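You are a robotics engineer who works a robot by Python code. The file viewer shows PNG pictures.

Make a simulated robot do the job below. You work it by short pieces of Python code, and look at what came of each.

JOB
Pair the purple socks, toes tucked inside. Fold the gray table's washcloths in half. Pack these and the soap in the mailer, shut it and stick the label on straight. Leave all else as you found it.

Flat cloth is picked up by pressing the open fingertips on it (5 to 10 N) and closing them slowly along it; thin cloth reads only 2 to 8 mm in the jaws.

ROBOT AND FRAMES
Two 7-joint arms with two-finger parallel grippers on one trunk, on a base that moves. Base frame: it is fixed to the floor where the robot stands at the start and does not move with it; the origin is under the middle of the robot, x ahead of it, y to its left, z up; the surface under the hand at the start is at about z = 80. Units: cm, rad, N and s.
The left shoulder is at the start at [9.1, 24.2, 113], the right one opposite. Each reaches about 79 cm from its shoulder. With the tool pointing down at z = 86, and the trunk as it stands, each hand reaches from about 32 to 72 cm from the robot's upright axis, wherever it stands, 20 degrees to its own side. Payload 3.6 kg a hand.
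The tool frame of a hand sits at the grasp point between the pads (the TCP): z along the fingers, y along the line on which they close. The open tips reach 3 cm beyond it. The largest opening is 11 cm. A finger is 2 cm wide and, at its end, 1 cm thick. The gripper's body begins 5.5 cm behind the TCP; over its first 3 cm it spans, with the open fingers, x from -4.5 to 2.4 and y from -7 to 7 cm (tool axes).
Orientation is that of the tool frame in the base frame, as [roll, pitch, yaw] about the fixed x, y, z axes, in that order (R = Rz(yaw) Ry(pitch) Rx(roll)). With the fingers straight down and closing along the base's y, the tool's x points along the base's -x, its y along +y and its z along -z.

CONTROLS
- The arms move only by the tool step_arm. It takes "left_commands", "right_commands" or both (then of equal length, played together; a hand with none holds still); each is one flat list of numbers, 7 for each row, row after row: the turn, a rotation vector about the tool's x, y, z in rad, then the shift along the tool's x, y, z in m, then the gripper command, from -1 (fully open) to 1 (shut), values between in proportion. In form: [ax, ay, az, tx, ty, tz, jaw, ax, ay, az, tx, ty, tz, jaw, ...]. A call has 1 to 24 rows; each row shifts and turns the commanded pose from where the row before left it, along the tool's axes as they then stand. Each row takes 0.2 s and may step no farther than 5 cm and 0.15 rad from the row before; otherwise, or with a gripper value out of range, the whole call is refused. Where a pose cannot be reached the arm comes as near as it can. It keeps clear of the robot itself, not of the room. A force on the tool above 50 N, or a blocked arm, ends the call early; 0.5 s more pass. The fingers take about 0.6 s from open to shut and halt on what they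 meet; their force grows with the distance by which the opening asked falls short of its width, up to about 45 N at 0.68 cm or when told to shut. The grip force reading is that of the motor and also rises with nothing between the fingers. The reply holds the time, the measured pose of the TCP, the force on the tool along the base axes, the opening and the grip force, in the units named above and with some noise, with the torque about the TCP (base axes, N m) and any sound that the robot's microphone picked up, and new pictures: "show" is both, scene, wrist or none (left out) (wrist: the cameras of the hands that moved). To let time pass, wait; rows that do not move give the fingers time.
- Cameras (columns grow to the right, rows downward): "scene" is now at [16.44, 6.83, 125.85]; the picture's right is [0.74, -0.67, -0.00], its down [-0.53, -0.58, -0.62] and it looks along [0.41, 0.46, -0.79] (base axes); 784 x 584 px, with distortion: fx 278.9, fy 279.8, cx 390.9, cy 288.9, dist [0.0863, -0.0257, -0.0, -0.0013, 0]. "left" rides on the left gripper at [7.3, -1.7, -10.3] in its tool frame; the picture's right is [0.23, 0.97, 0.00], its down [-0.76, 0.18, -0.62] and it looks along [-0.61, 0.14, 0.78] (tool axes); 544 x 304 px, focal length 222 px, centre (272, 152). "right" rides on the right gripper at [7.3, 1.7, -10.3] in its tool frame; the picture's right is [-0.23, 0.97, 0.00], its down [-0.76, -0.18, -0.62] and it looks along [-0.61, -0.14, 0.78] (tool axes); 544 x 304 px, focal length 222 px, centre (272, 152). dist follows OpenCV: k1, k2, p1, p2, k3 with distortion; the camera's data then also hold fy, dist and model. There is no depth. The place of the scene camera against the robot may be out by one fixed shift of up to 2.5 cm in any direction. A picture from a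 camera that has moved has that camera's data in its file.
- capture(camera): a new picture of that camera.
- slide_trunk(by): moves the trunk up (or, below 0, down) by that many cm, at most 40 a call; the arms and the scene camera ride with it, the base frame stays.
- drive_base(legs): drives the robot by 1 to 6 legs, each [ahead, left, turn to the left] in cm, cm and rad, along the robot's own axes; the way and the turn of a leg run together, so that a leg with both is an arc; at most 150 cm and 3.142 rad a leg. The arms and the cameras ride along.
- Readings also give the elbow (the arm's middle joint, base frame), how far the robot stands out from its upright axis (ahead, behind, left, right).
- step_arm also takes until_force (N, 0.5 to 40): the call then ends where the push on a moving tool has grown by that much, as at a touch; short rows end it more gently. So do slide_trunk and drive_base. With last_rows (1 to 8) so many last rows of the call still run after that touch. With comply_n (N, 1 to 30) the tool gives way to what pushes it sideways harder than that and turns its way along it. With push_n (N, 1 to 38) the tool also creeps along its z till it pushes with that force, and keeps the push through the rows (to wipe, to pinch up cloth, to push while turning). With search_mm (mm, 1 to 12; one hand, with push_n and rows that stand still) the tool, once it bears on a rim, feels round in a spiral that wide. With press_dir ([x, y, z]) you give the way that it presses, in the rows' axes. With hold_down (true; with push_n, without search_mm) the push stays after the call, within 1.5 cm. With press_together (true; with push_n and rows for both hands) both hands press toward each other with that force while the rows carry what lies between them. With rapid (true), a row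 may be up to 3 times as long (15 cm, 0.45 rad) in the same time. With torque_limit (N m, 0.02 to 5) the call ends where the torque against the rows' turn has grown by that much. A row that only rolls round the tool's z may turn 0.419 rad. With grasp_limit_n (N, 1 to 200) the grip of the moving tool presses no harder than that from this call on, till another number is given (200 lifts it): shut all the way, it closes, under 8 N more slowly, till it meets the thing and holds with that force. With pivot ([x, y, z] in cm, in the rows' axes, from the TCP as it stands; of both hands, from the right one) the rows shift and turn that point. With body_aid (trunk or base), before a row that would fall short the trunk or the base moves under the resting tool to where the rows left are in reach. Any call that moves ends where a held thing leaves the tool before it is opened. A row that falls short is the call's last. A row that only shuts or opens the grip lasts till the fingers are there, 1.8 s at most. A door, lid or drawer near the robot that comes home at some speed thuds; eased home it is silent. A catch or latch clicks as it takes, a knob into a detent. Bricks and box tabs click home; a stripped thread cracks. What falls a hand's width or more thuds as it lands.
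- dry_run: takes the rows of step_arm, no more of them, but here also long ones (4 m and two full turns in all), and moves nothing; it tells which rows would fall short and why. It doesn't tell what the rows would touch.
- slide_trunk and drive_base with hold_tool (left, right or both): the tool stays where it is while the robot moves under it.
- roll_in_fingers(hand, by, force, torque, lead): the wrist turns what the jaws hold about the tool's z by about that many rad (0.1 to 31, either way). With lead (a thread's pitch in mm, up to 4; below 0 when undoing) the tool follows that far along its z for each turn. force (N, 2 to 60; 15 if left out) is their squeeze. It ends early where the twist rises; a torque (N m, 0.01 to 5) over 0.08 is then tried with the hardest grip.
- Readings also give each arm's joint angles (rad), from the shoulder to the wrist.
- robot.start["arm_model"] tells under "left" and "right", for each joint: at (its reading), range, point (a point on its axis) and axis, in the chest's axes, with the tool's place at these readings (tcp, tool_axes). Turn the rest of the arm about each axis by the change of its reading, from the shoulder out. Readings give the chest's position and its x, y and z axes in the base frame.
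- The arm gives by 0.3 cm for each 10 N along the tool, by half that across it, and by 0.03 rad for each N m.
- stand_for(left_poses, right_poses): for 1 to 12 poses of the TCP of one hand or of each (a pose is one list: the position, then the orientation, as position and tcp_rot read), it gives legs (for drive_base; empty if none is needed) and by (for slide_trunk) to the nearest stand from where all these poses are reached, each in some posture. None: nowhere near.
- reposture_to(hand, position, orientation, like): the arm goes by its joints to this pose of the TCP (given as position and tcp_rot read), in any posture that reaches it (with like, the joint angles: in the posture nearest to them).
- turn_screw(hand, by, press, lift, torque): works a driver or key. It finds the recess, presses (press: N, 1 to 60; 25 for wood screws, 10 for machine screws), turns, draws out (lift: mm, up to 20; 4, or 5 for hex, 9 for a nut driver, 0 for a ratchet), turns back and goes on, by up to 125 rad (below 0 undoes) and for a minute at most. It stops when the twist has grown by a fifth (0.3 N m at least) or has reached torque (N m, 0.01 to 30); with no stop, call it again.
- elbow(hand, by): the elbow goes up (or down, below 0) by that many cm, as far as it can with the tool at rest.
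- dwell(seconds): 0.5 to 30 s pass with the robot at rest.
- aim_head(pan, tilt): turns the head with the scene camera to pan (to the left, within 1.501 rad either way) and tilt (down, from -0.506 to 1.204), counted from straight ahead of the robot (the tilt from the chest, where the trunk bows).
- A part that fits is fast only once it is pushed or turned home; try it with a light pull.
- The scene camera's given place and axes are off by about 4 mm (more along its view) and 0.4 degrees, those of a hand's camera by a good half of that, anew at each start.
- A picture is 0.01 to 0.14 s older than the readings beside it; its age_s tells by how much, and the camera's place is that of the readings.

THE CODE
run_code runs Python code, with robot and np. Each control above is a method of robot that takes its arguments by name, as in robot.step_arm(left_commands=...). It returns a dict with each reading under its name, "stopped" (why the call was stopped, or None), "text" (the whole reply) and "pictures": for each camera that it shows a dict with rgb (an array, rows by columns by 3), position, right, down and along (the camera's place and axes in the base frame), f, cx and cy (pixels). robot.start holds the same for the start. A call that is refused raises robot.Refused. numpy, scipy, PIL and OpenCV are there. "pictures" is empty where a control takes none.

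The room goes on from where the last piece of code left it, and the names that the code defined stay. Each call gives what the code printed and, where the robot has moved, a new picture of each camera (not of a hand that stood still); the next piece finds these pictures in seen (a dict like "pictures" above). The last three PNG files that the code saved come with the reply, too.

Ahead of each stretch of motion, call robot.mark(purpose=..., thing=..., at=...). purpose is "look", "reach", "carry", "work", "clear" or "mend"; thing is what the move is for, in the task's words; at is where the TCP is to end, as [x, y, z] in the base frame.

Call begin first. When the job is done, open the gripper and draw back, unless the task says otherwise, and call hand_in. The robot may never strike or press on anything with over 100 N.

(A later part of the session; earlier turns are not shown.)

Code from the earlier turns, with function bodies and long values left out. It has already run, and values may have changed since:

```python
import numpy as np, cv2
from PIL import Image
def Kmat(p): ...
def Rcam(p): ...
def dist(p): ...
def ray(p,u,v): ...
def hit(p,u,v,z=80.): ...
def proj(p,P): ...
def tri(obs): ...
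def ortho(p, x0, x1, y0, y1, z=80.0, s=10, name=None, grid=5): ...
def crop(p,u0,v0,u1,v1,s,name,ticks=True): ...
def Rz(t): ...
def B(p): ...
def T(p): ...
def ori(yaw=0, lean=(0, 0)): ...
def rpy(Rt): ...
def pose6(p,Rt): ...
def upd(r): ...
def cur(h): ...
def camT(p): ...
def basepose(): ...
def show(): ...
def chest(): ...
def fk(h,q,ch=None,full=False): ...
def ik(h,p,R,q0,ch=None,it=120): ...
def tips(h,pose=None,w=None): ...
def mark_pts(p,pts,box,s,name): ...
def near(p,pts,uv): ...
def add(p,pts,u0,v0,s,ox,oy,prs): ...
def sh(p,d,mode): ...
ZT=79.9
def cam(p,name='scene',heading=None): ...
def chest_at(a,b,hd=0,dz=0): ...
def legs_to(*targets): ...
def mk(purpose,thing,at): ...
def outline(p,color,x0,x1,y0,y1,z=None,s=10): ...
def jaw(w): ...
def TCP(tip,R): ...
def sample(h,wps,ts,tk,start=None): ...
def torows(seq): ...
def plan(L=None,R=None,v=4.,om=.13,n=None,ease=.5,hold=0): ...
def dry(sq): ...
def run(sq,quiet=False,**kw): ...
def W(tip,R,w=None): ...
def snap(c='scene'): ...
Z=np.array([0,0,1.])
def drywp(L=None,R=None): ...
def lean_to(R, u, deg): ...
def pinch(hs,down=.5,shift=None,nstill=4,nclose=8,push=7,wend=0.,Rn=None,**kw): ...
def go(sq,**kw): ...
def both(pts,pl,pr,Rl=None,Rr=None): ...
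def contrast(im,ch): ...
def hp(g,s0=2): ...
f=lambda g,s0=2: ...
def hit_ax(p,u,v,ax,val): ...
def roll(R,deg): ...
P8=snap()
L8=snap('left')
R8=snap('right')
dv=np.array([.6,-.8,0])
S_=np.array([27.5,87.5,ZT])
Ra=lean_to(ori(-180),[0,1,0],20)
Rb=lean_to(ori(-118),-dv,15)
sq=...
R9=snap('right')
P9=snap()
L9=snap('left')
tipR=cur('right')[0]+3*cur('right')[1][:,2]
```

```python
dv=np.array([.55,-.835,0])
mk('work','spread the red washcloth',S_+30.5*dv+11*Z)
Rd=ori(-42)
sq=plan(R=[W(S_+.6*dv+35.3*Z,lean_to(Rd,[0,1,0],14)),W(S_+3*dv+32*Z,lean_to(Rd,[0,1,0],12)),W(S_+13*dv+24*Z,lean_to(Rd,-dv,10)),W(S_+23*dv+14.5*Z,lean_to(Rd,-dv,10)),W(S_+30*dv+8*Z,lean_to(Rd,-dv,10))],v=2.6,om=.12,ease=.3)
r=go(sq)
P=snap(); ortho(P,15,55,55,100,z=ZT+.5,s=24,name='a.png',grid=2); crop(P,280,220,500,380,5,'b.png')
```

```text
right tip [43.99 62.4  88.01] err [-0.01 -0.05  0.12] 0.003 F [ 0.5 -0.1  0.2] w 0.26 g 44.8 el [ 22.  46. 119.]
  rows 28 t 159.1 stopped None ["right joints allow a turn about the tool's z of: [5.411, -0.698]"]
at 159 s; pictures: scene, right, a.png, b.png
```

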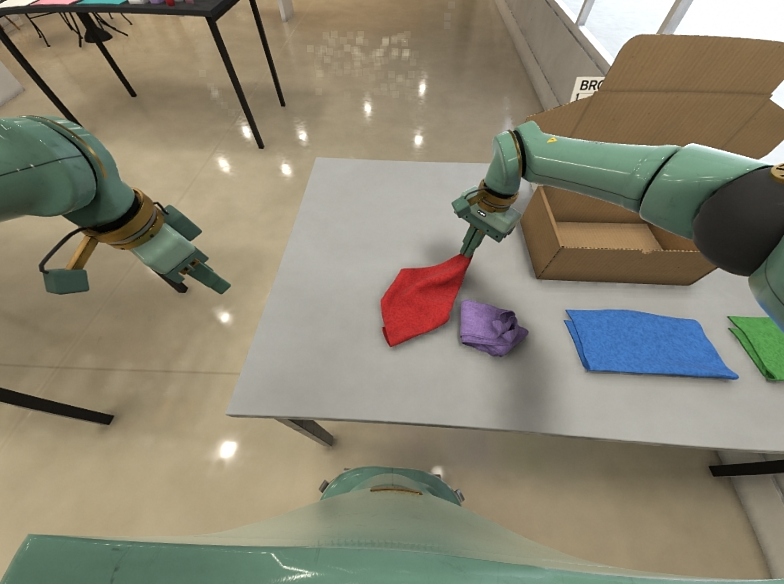

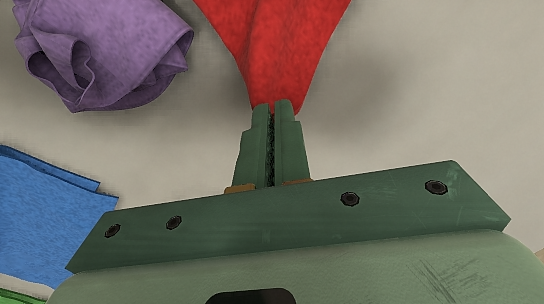

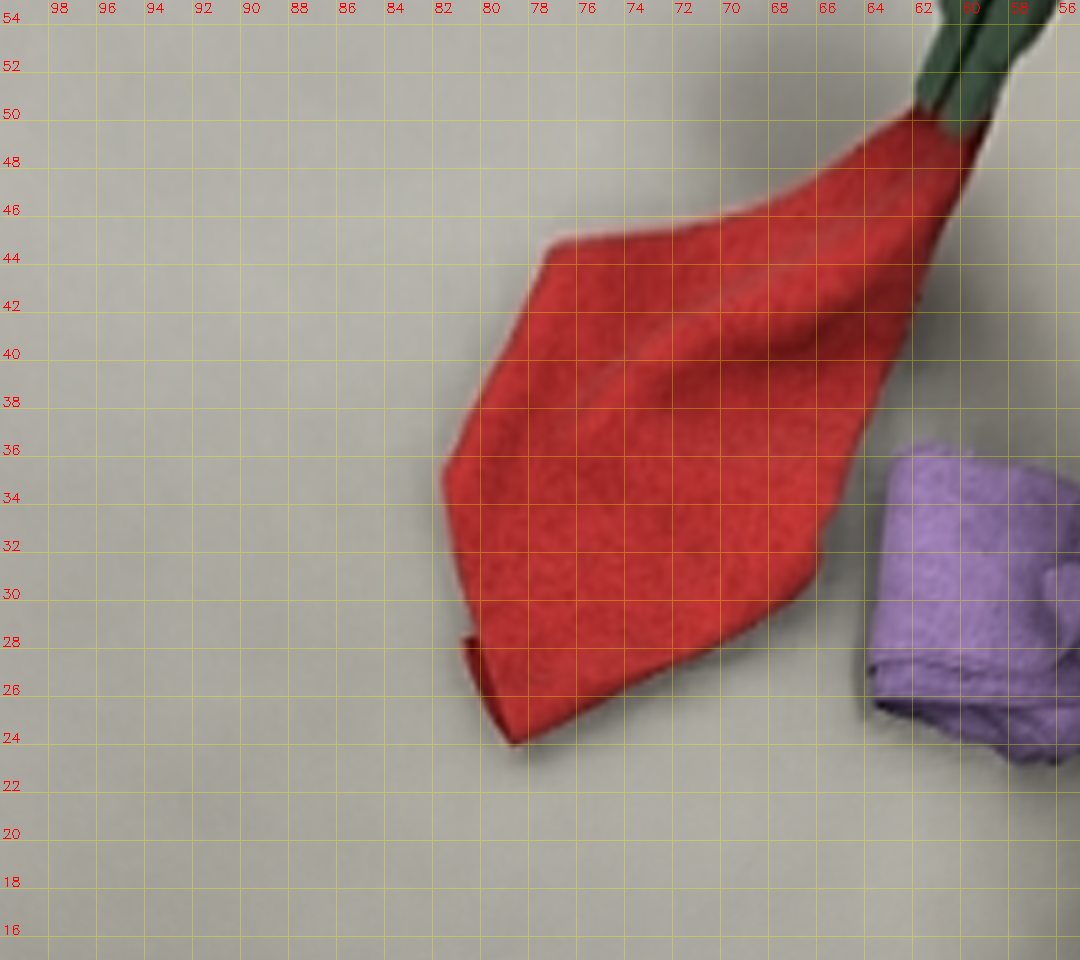

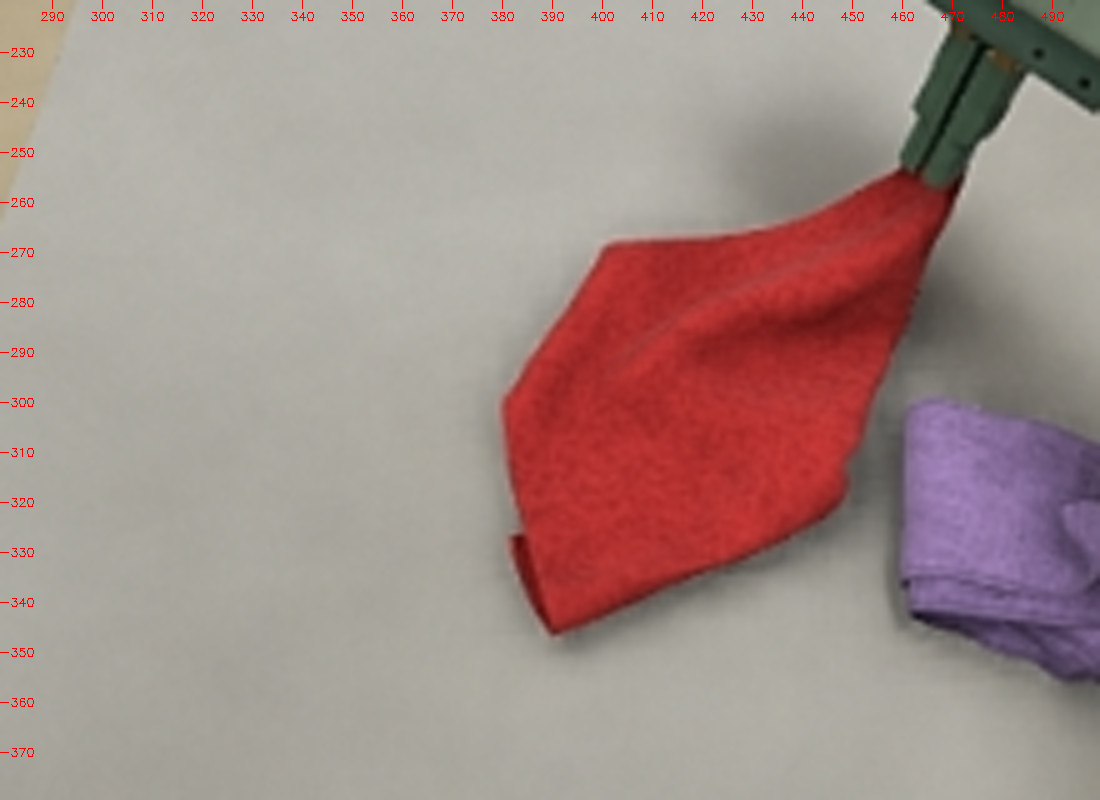

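```python
mk('reach','the red washcloth',[30,85,91])
sq=plan(L=[W([28.5,96,94],lean_to(ori(-60),[0,-1,0],15),4),W([30,86,87],lean_to(ori(-85),[0,-1,0],18),4)],v=3)
r=go(sq)
L10=snap('left'); P10=snap(); R10=snap('right'); crop(L10,130,20,450,210,4,'a.png'); crop(R10,150,0,400,130,5,'b.png')
```

```text
left tip [29.95 85.96 87.01] err [-0.04 -0.04  0.01] 0.007 F [0.2 0.3 0.2] w 3.85 g 0.0 el [ 15. 117. 112.]
  rows 8 t 161.3 stopped None ["left joints allow a turn about the tool's z of: [2.967, -2.967]"]
at 161 s; pictures: scene, left, a.png, b.png
```

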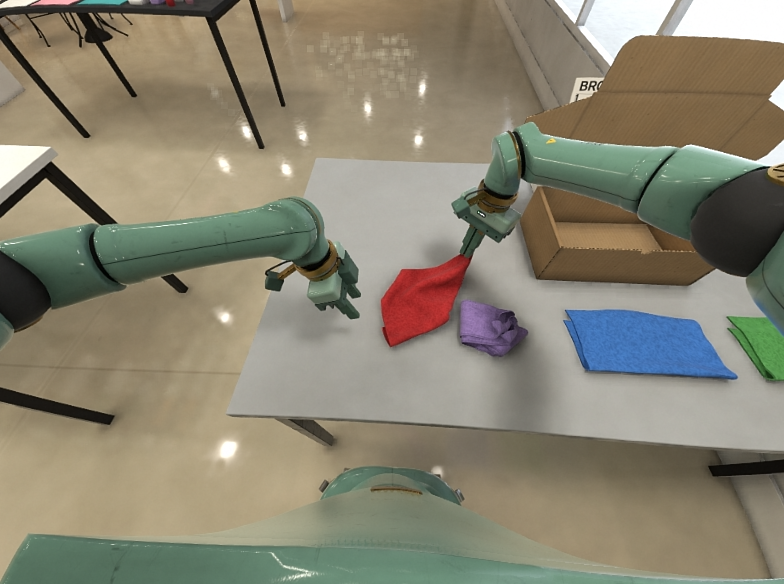

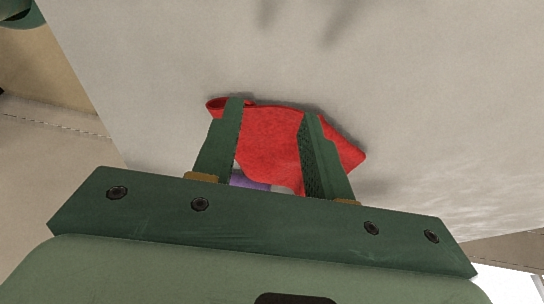

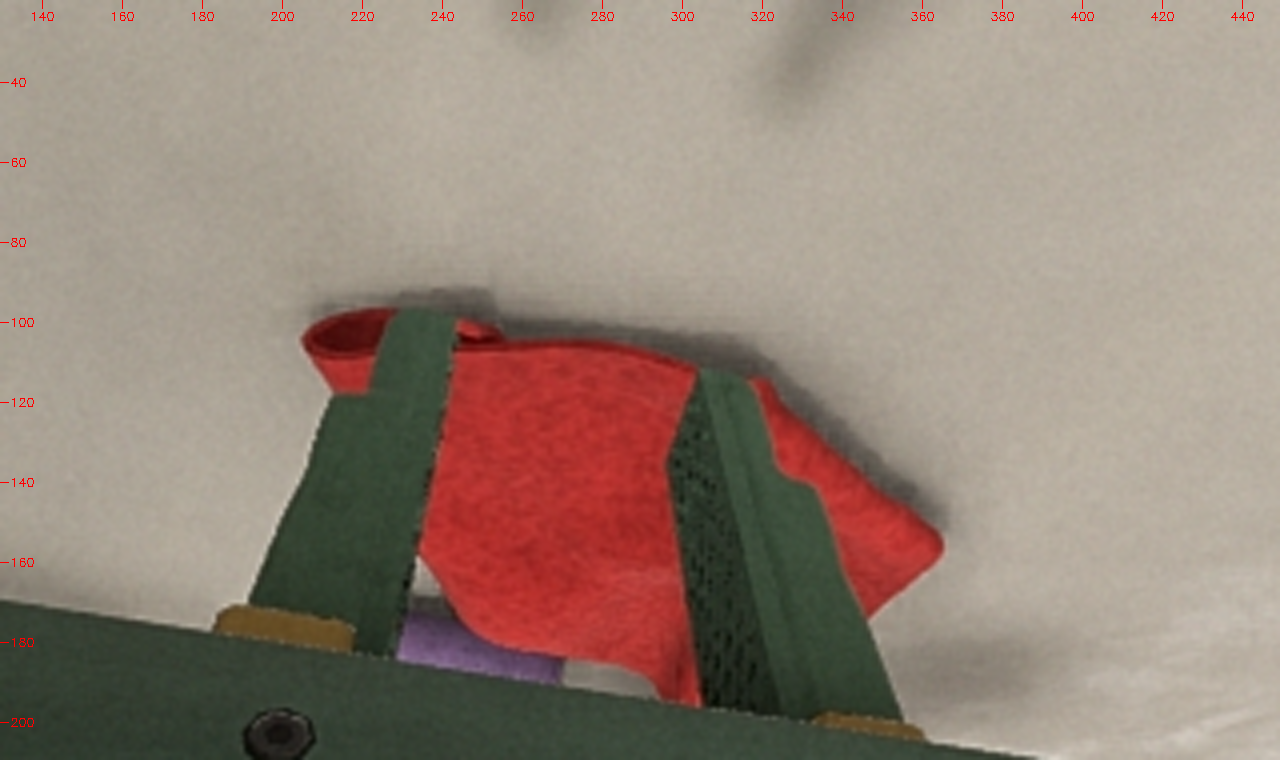

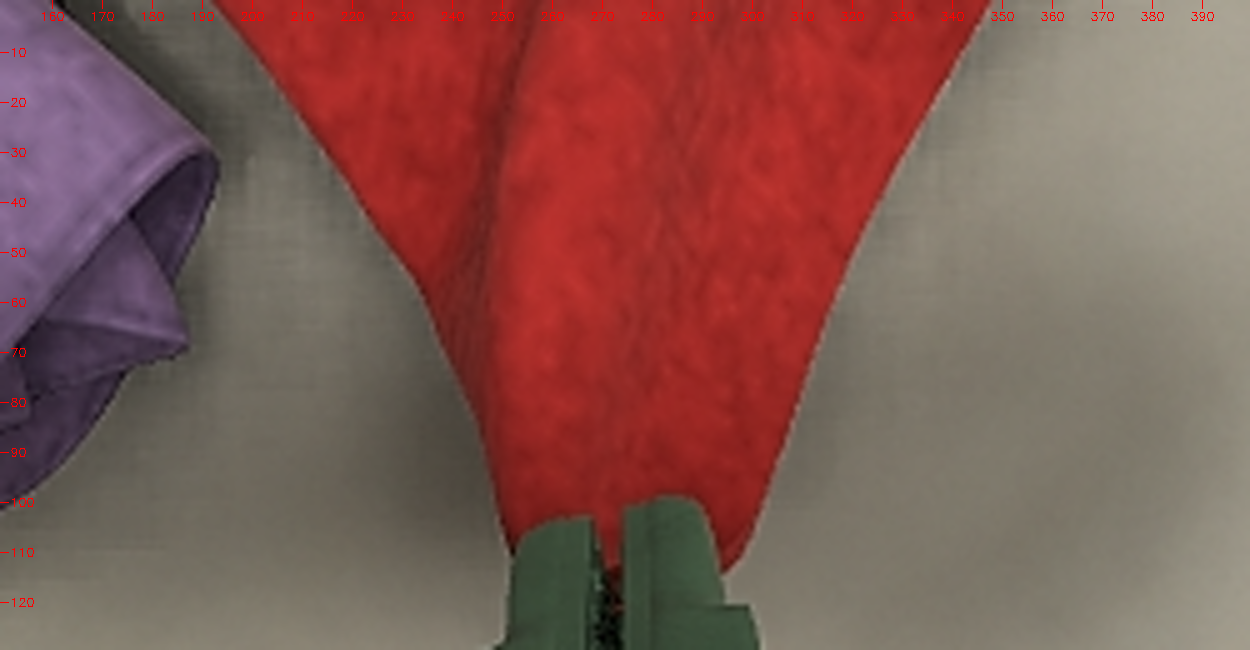

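```python
mk('mend','the red washcloth',[36,71,119])
dD=np.array([.42,.91,0])
Rw=lean_to(ori(-112),-dD,40)
Rr3=lean_to(ori(-8),[0,1,0],14)
sq=plan(R=[W([40,67,101],lean_to(ori(-28),[-.3,1,0],12)),W([36,71,115.5],Rr3)],L=[W([35,90,92],lean_to(ori(-98),-dD,28),3),W([41,90,95],Rw,2.8)],v=2.0,ease=.8)
r=go(sq); robot.dwell(seconds=2)
P11=snap(); L11=snap('left'); R11=snap('right')
crop(P11,330,90,480,330,4,'a.png'); crop(L11,150,30,400,200,5,'b.png'); crop(R11,220,0,420,150,6,'c.png')
```

```text
left tip [41.03 89.98 94.99] err [ 0.01 -0.02 -0.01] 0.006 F [-0.2  0.3  0.2] w 2.86 g 0.1 el [ 19. 112. 114.]
  right tip [ 35.96  71.04 115.49] err [-0.03  0.04 -0.01] 0.005 F [ 0.4 -0.3 -0.1] w 0.26 g 44.8 el [ 20.  42. 134.]
  rows 16 t 164.8 stopped None ["left joints allow a turn about the tool's z of: [2.618, -4.189]", "right joints allow a turn about the tool's z of: [5.585, -0.524]"]
at 167 s; pictures: scene, right, left, a.png, b.png, c.png
```

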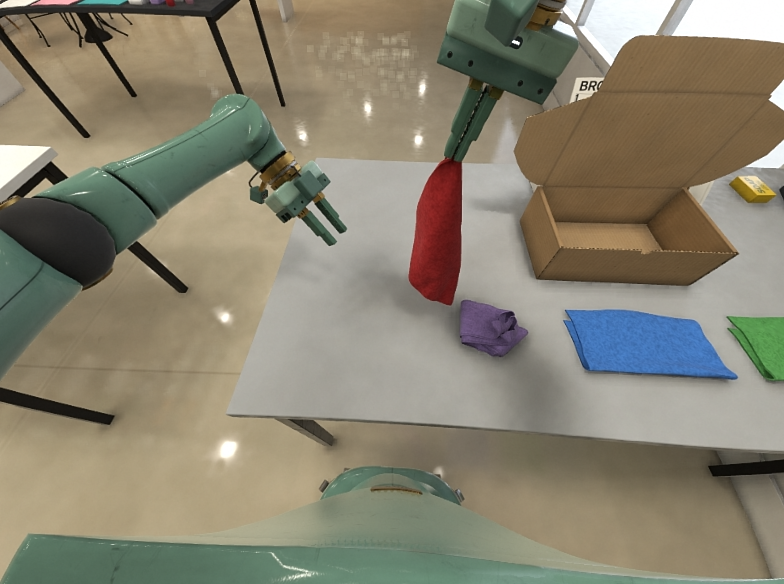

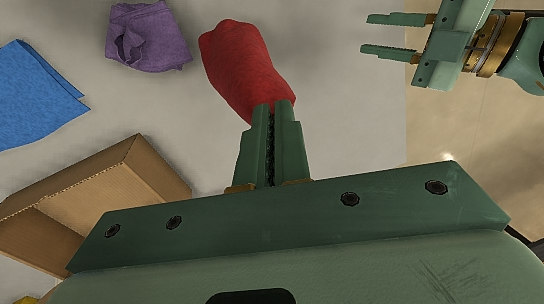

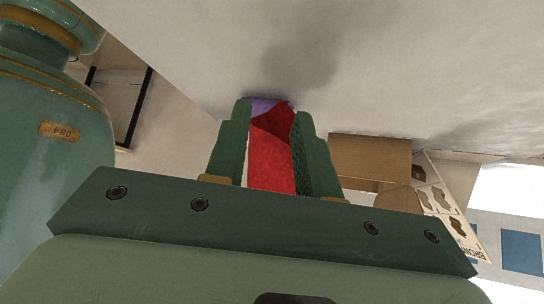

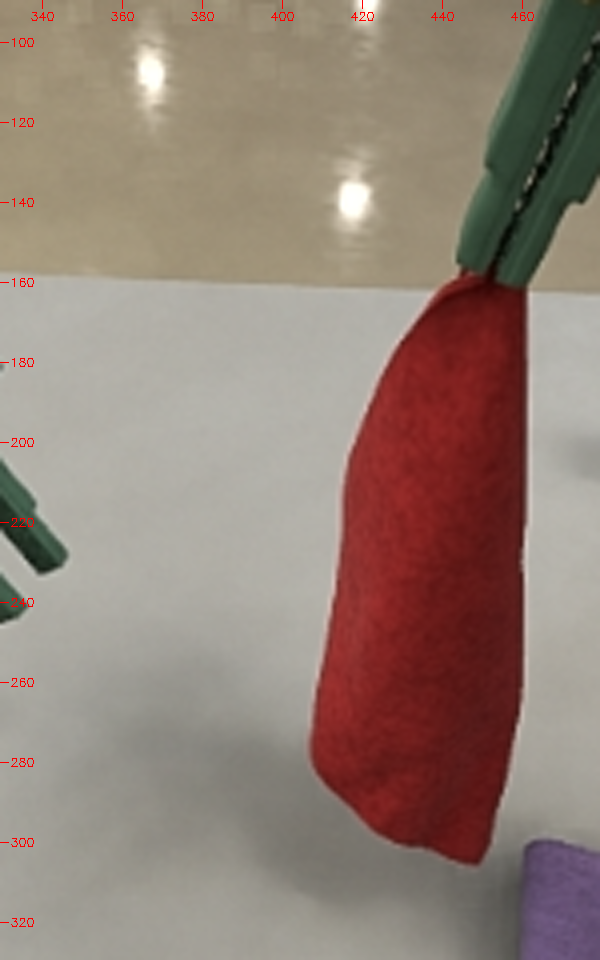

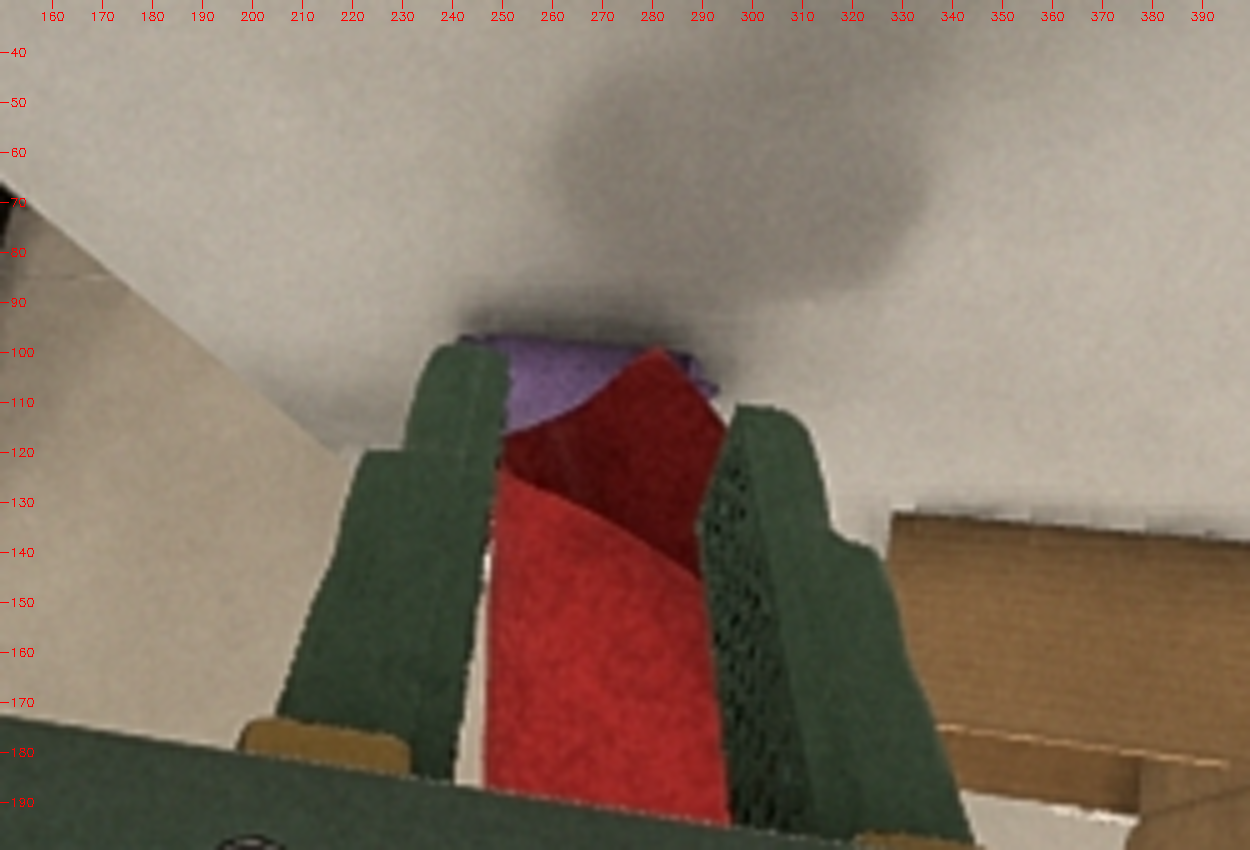

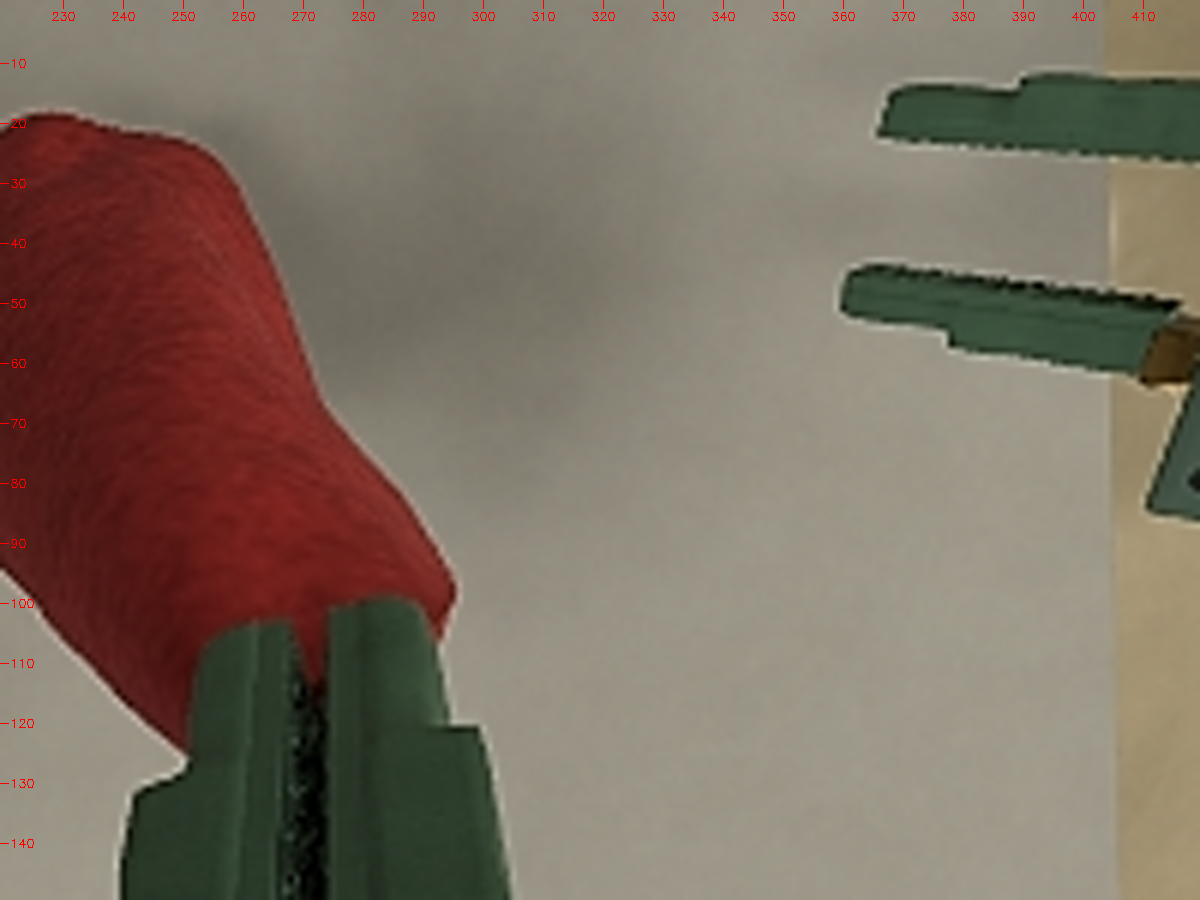

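```python
tipR=cur('right')[0]+3*cur('right')[1][:,2]
for uv in[(295,97),(273,67),(255,25)]:
    for z in(104,100,96,92,88):
        X=hit(R11,*uv,z); print(uv,X.round(1),round(np.linalg.norm(X-tipR),1),proj(P11,X).round(0),proj(L11,X).round(0))
for uv in[(250,124),(289,145),(281,99)]:
    for b in(78,76,74,72,70,68):
        X=hit_ax(L11,*uv,1,b); print('L',uv,X.round(1),round(np.linalg.norm(X-tipR),1),proj(P11,X).round(0),proj(R11,X).round(0))
L12=snap('left'); crop(L12,200,60,380,200,7,'a.png')
```

```text
(295, 97) [ 40.8  75.  104. ] 13.1 [[416. 203.]] [[283. 232.]]
(295, 97) [ 42.6  75.7 100. ] 17.5 [[411. 214.]] [[302. 202.]]
(295, 97) [44.5 76.4 96. ] 21.9 [[406. 223.]] [[322. 171.]]
(295, 97) [46.4 77.1 92. ] 26.4 [[402. 230.]] [[342. 139.]]
(295, 97) [48.2 77.8 88. ] 30.9 [[399. 237.]] [[363. 107.]]
(273, 67) [ 36.4  73.7 104. ] 11.8 [[423. 221.]] [[252. 225.]]
(273, 67) [ 37.5  74.3 100. ] 15.9 [[418. 233.]] [[265. 196.]]
(273, 67) [38.7 74.8 96. ] 20.0 [[414. 244.]] [[278. 167.]]
(273, 67) [39.9 75.3 92. ] 24.2 [[410. 253.]] [[291. 138.]]
(273, 67) [41.1 75.9 88. ] 28.4 [[406. 261.]] [[304. 110.]]
(255, 25) [ 31.9  73.6 104. ] 12.4 [[425. 241.]] [[223. 218.]]
(255, 25) [ 32.4  74.1 100. ] 16.2 [[419. 256.]] [[231. 190.]]
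(255, 25) [32.8 74.6 96. ] 20.0 [[415. 268.]] [[238. 162.]]
(255, 25) [33.3 75.1 92. ] 24.0 [[411. 279.]] [[246. 134.]]
(255, 25) [33.8 75.6 88. ] 27.9 [[407. 288.]] [[253. 107.]]
L (250, 124) [34.8 78.  91.5] 25.0 [[396. 274.]] [[276.  27.]]
L (250, 124) [34.  76.  90.8] 25.3 [[406. 279.]] [[261.  27.]]
L (250, 124) [33.2 74.  90. ] 25.8 [[415. 285.]] [[246.  27.]]
L (250, 124) [32.4 72.  89.3] 26.4 [[425. 291.]] [[232.  27.]]
L (250, 124) [31.6 70.  88.6] 27.2 [[435. 297.]] [[218.  27.]]
L (250, 124) [30.8 68.  87.9] 28.2 [[444. 302.]] [[204.  27.]]
L (289, 145) [40.3 78.  93.7] 23.3 [[397. 246.]] [[292.  64.]]
L (289, 145) [39.9 76.  93.1] 23.2 [[407. 249.]] [[278.  67.]]
L (289, 145) [39.5 74.  92.6] 23.4 [[416. 253.]] [[266.  69.]]
L (289, 145) [39.2 72.  92. ] 23.7 [[426. 256.]] [[253.  72.]]
L (289, 145) [38.8 70.  91.5] 24.2 [[435. 260.]] [[240.  74.]]
L (289, 145) [38.5 68.  91. ] 24.8 [[445. 263.]] [[228.  77.]]
L (281, 99) [38.3 78.  87.7] 28.7 [[396. 271.]] [[278.  46.]]
L (281, 99) [37.7 76.  86.7] 29.3 [[405. 276.]] [[265.  47.]]
L (281, 99) [37.2 74.  85.7] 30.0 [[414. 281.]] [[253.  48.]]
L (281, 99) [36.7 72.  84.7] 30.8 [[423. 286.]] [[241.  49.]]
L (281, 99) [36.2 70.  83.7] 31.8 [[431. 291.]] [[230.  51.]]
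L (281, 99) [35.7 68.  82.7] 33.0 [[440. 296.]] [[218.  52.]]
at 169 s; pictures: a.png
```

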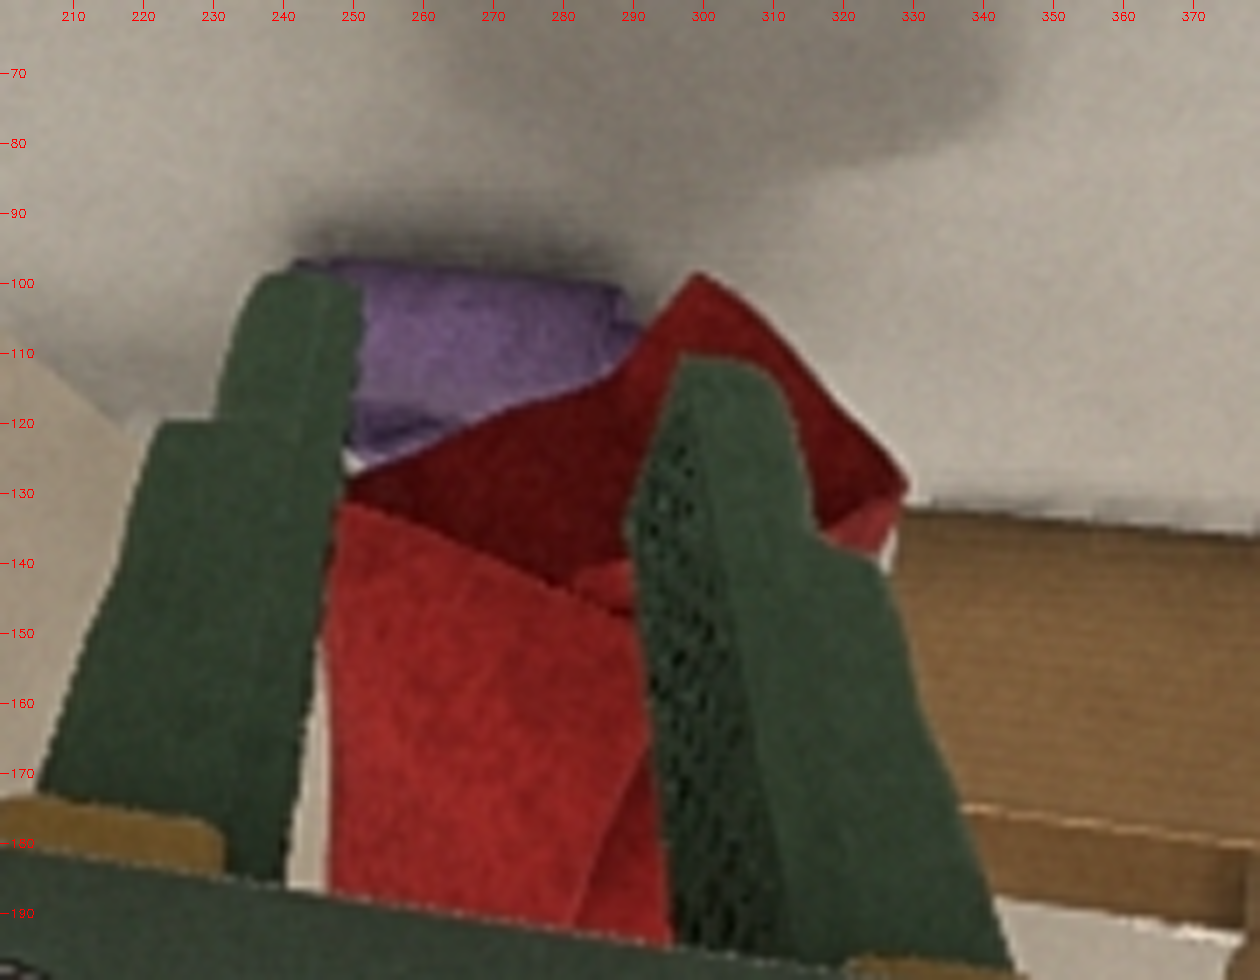

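```python
mk('work','spread the red washcloth',[35,73,118])
Rr4=lean_to(ori(-8),-ori(-8)[:,1],22)
sq=plan(R=[W([35,72,115],Rr4)],om=.08,ease=1)
r=go(sq); robot.dwell(seconds=3)
P11=snap(); L11=snap('left'); R11=snap('right')
crop(P11,330,90,480,330,4,'a.png'); crop(L11,190,50,390,200,6,'b.png'); crop(R11,200,20,420,200,5,'c.png')
```

```text
right tip [ 35.01  71.99 115.  ] err [-0.   -0.01 -0.  ] 0.004 F [0.6 0.1 0.1] w 0.26 g 44.8 el [ 19.  57. 138.]
  rows 8 t 171.1 stopped None ["right joints allow a turn about the tool's z of: [6.109, -0.175]"]
at 174 s; pictures: scene, right, a.png, b.png, c.png
```

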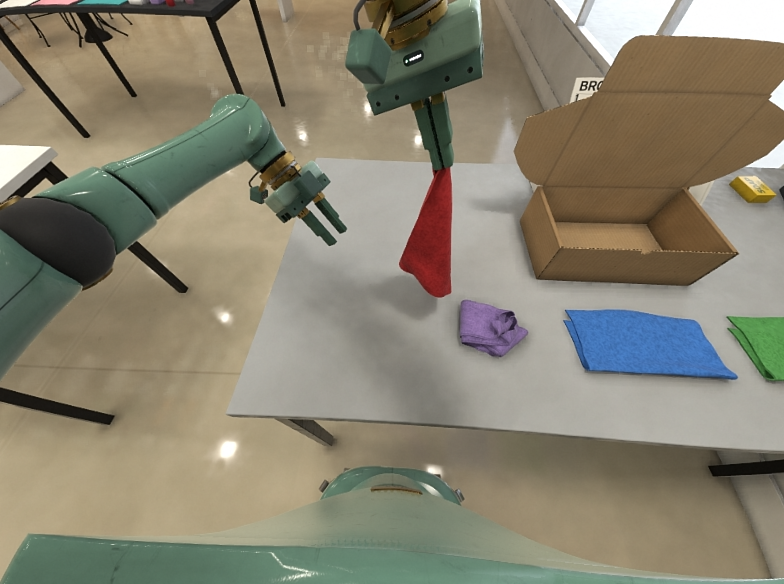

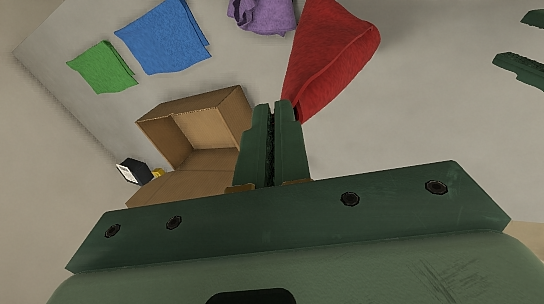

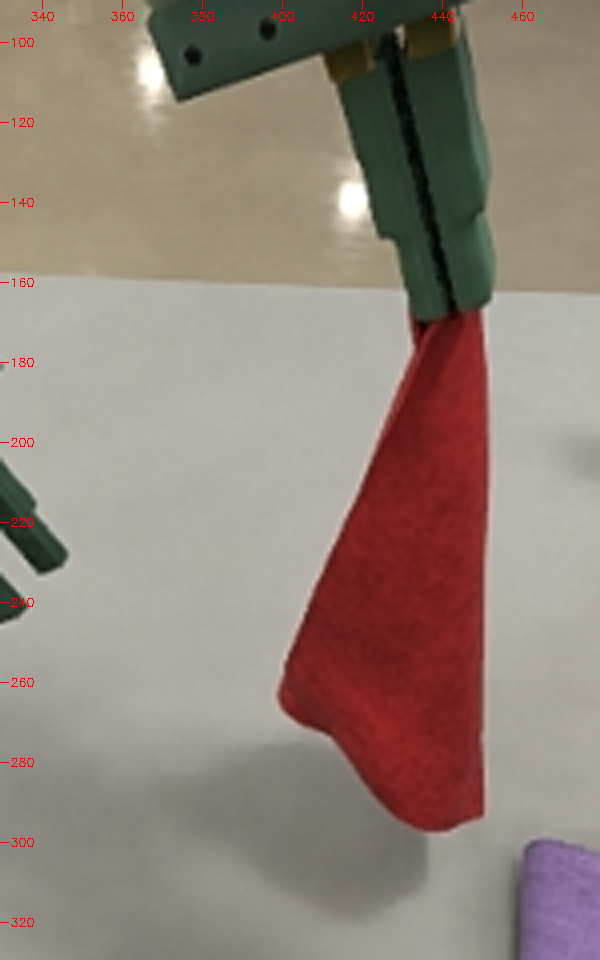

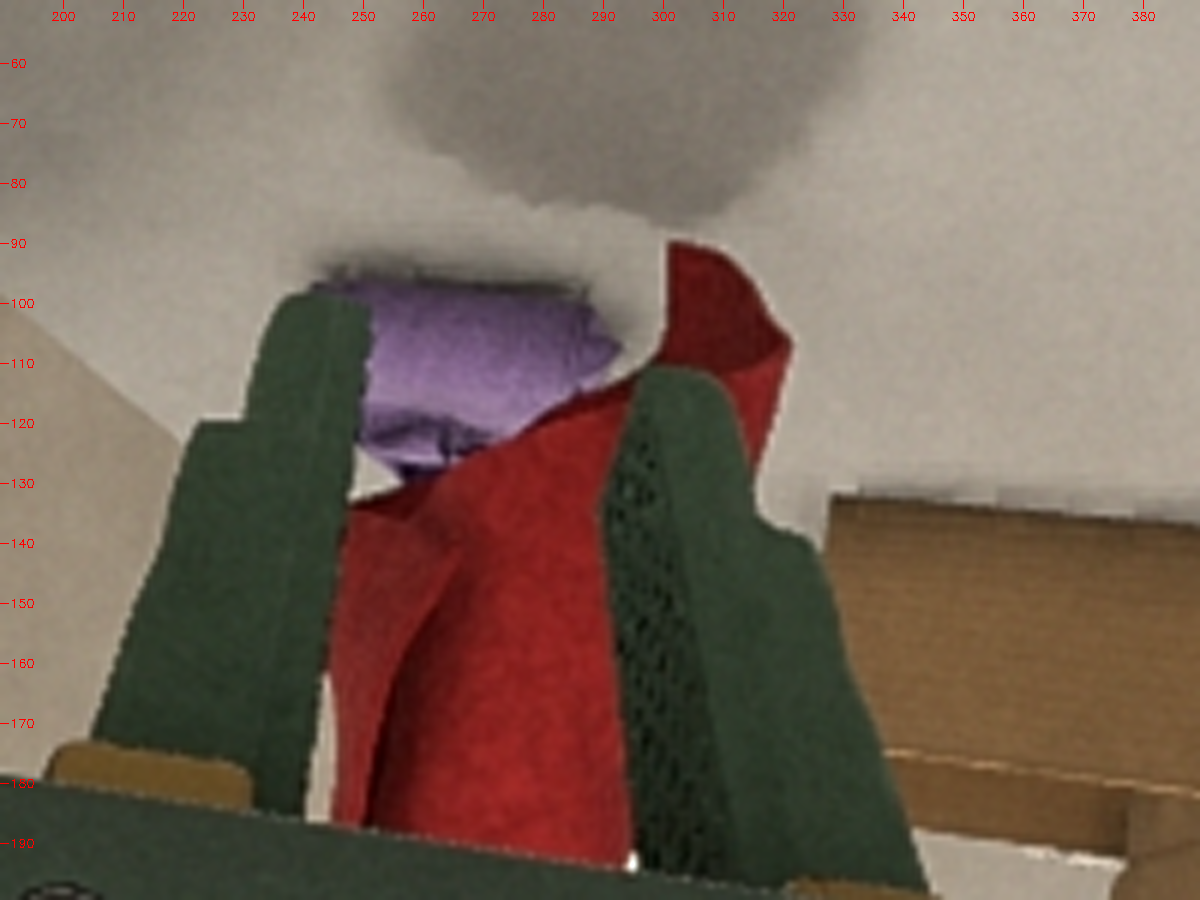

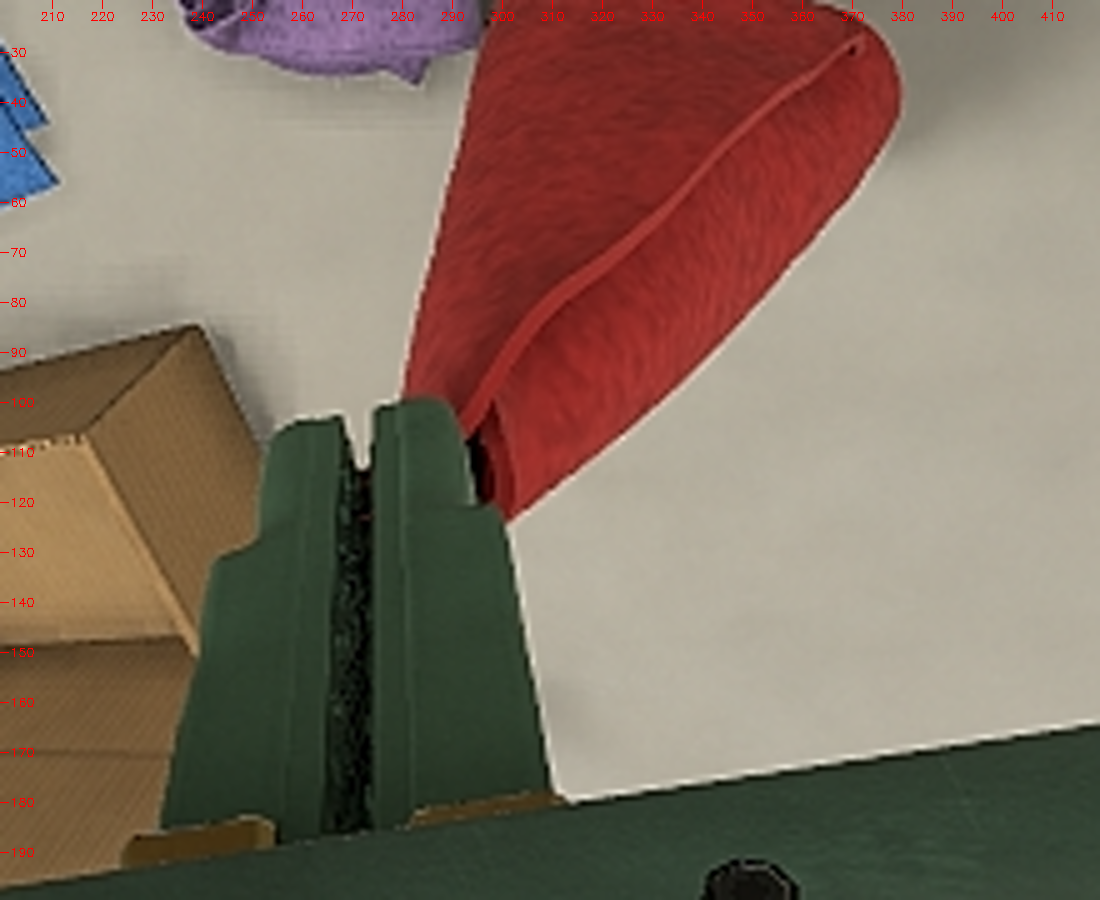

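```python
fr=[]
for i in range(4):
    l=snap('left'); rr=snap('right'); s=snap(); fr.append((l,rr,s)); robot.dwell(seconds=.5)
Image.fromarray(np.vstack([np.hstack([cv2.resize(f[0]['rgb'][80:200,230:330],None,fx=3.5,fy=3.5,interpolation=cv2.INTER_CUBIC) for f in fr]),np.hstack([cv2.resize(f[1]['rgb'][0:120,295:395],None,fx=3.5,fy=3.5,interpolation=cv2.INTER_CUBIC) for f in fr])])).save('a.png')
tipR=cur('right')[0]+3*cur('right')[1][:,2]
X,e_=tri([(L11,266,140),(R11,371,29)]); print(X.round(1),e_,np.linalg.norm(X-tipR),proj(P11,X))
for uv in[(255,160),(251,185)]:
    for t in np.arange(22,34,2.):
        X=L11['position']+ray(L11,*uv)*t; print(uv,X.round(1),proj(R11,X).round(0),proj(P11,X).round(0))
```

```text
[36.7 76.6 92.9] [0.167769307545015, 0.1677693075450023] 22.624999201810642 [[403.663996   261.98094763]]
(255, 160) [38.1 83.1 97. ] [[437.  36.]] [[371. 241.]]
(255, 160) [37.4 81.2 96.6] [[416.  34.]] [[380. 245.]]
(255, 160) [36.8 79.3 96.3] [[396.  32.]] [[390. 249.]]
(255, 160) [36.2 77.5 96. ] [[377.  31.]] [[400. 254.]]
(255, 160) [35.6 75.6 95.6] [[359.  30.]] [[409. 258.]]
(255, 160) [35.  73.7 95.3] [[343.  28.]] [[419. 262.]]
(251, 185) [38.1 82.8 99.4] [[437.  44.]] [[371. 232.]]
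(251, 185) [37.4 80.9 99.3] [[414.  43.]] [[381. 235.]]
(251, 185) [36.8 79.  99.2] [[392.  41.]] [[392. 239.]]
(251, 185) [36.2 77.1 99.1] [[372.  40.]] [[402. 242.]]
(251, 185) [35.6 75.2 99. ] [[352.  39.]] [[412. 245.]]
(251, 185) [34.9 73.3 98.9] [[334.  38.]] [[423. 249.]]
at 177 s; pictures: scene, a.png
```

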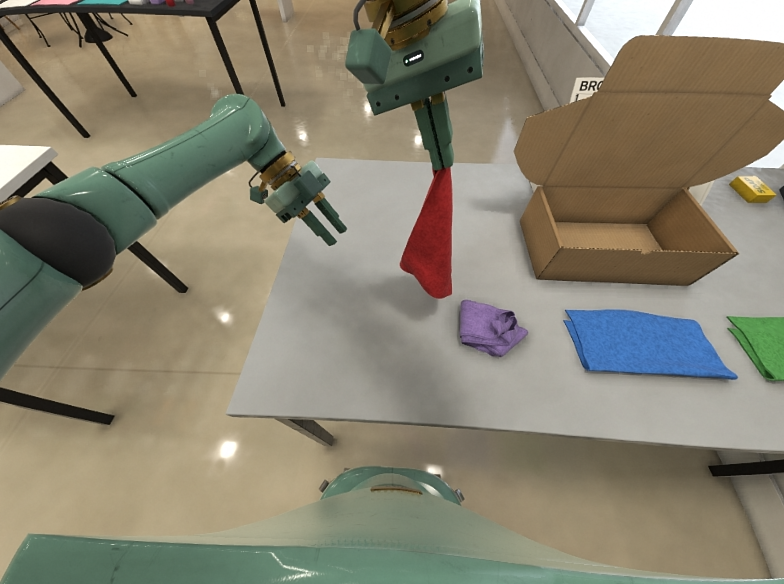

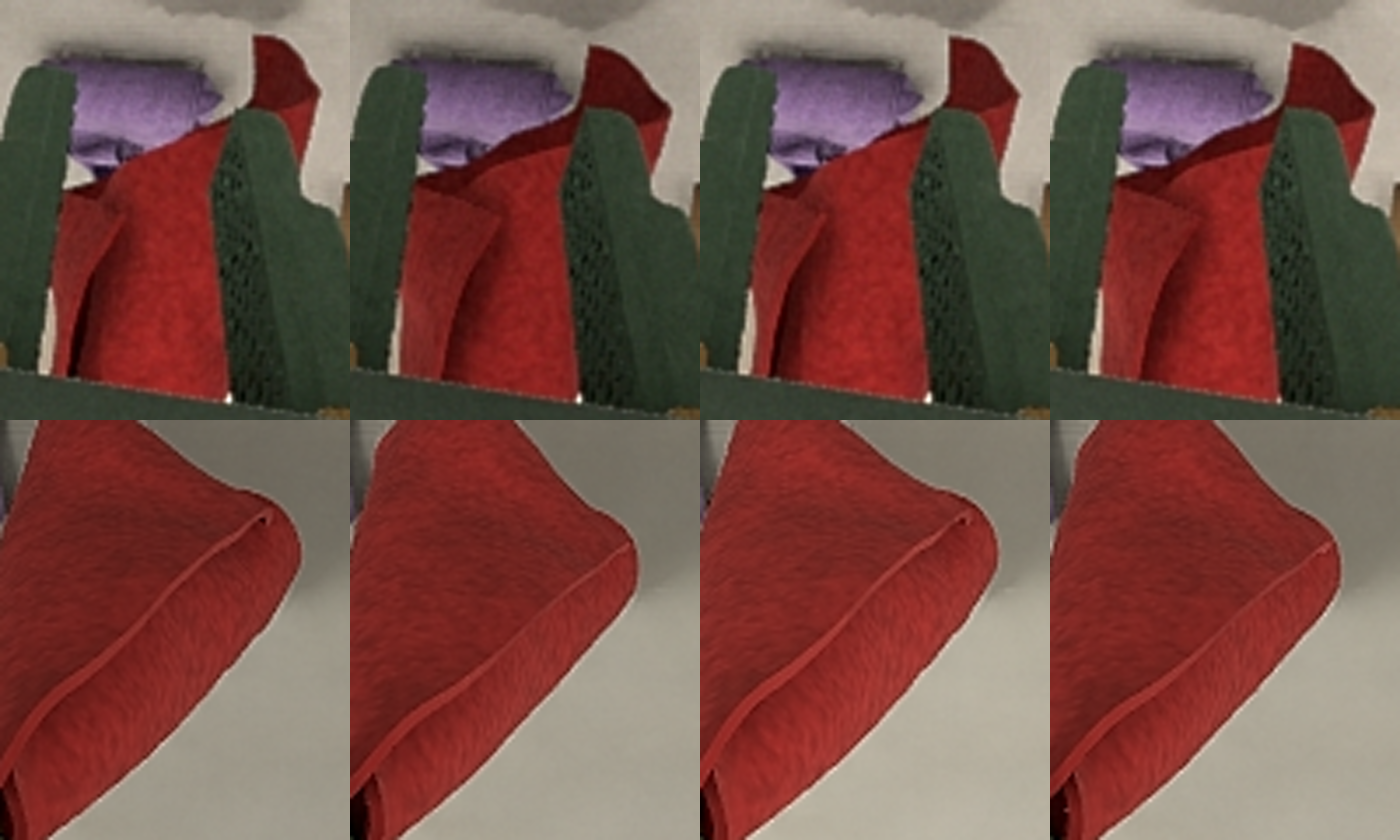

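```python
Dc=np.array([36.7,76.6,92.9]); ang=np.radians(48); dD=np.array([np.cos(ang),np.sin(ang),0])
mk('reach','the red washcloth',Dc+7*dD+4*Z)
r=upd(robot.drive_base(legs=[[7,0,0]],hold_tool='both')); print(r['stopped'])
Rw=lean_to(ori(48-180),-dD,48); print(Rw.round(2))
sq=plan(L=[W(Dc+4.5*dD+1.5*Z,Rw,3.6)],v=2.5)
r=go(sq); robot.dwell(seconds=1)
L13=snap('left'); R13=snap('right'); P13=snap()
crop(L13,170,50,390,200,6,'a.png'); crop(R13,280,0,480,130,6,'b.png'); crop(P13,300,170,500,380,5,'c.png')
```

```text
None
[[ 0.45  0.74 -0.5 ]
 [ 0.5  -0.67 -0.55]
 [-0.74 -0.   -0.67]]
  left tip [39.74 79.89 94.41] err [ 0.04 -0.06  0.  ] 0.004 F [0.2 0.4 0.6] w 3.46 g 0.0 el [ 27. 108. 112.]
  rows 5 t 180.5 stopped None ["left joints allow a turn about the tool's z of: [2.618, -4.189]"]
at 182 s; pictures: scene, left, a.png, b.png, c.png
```

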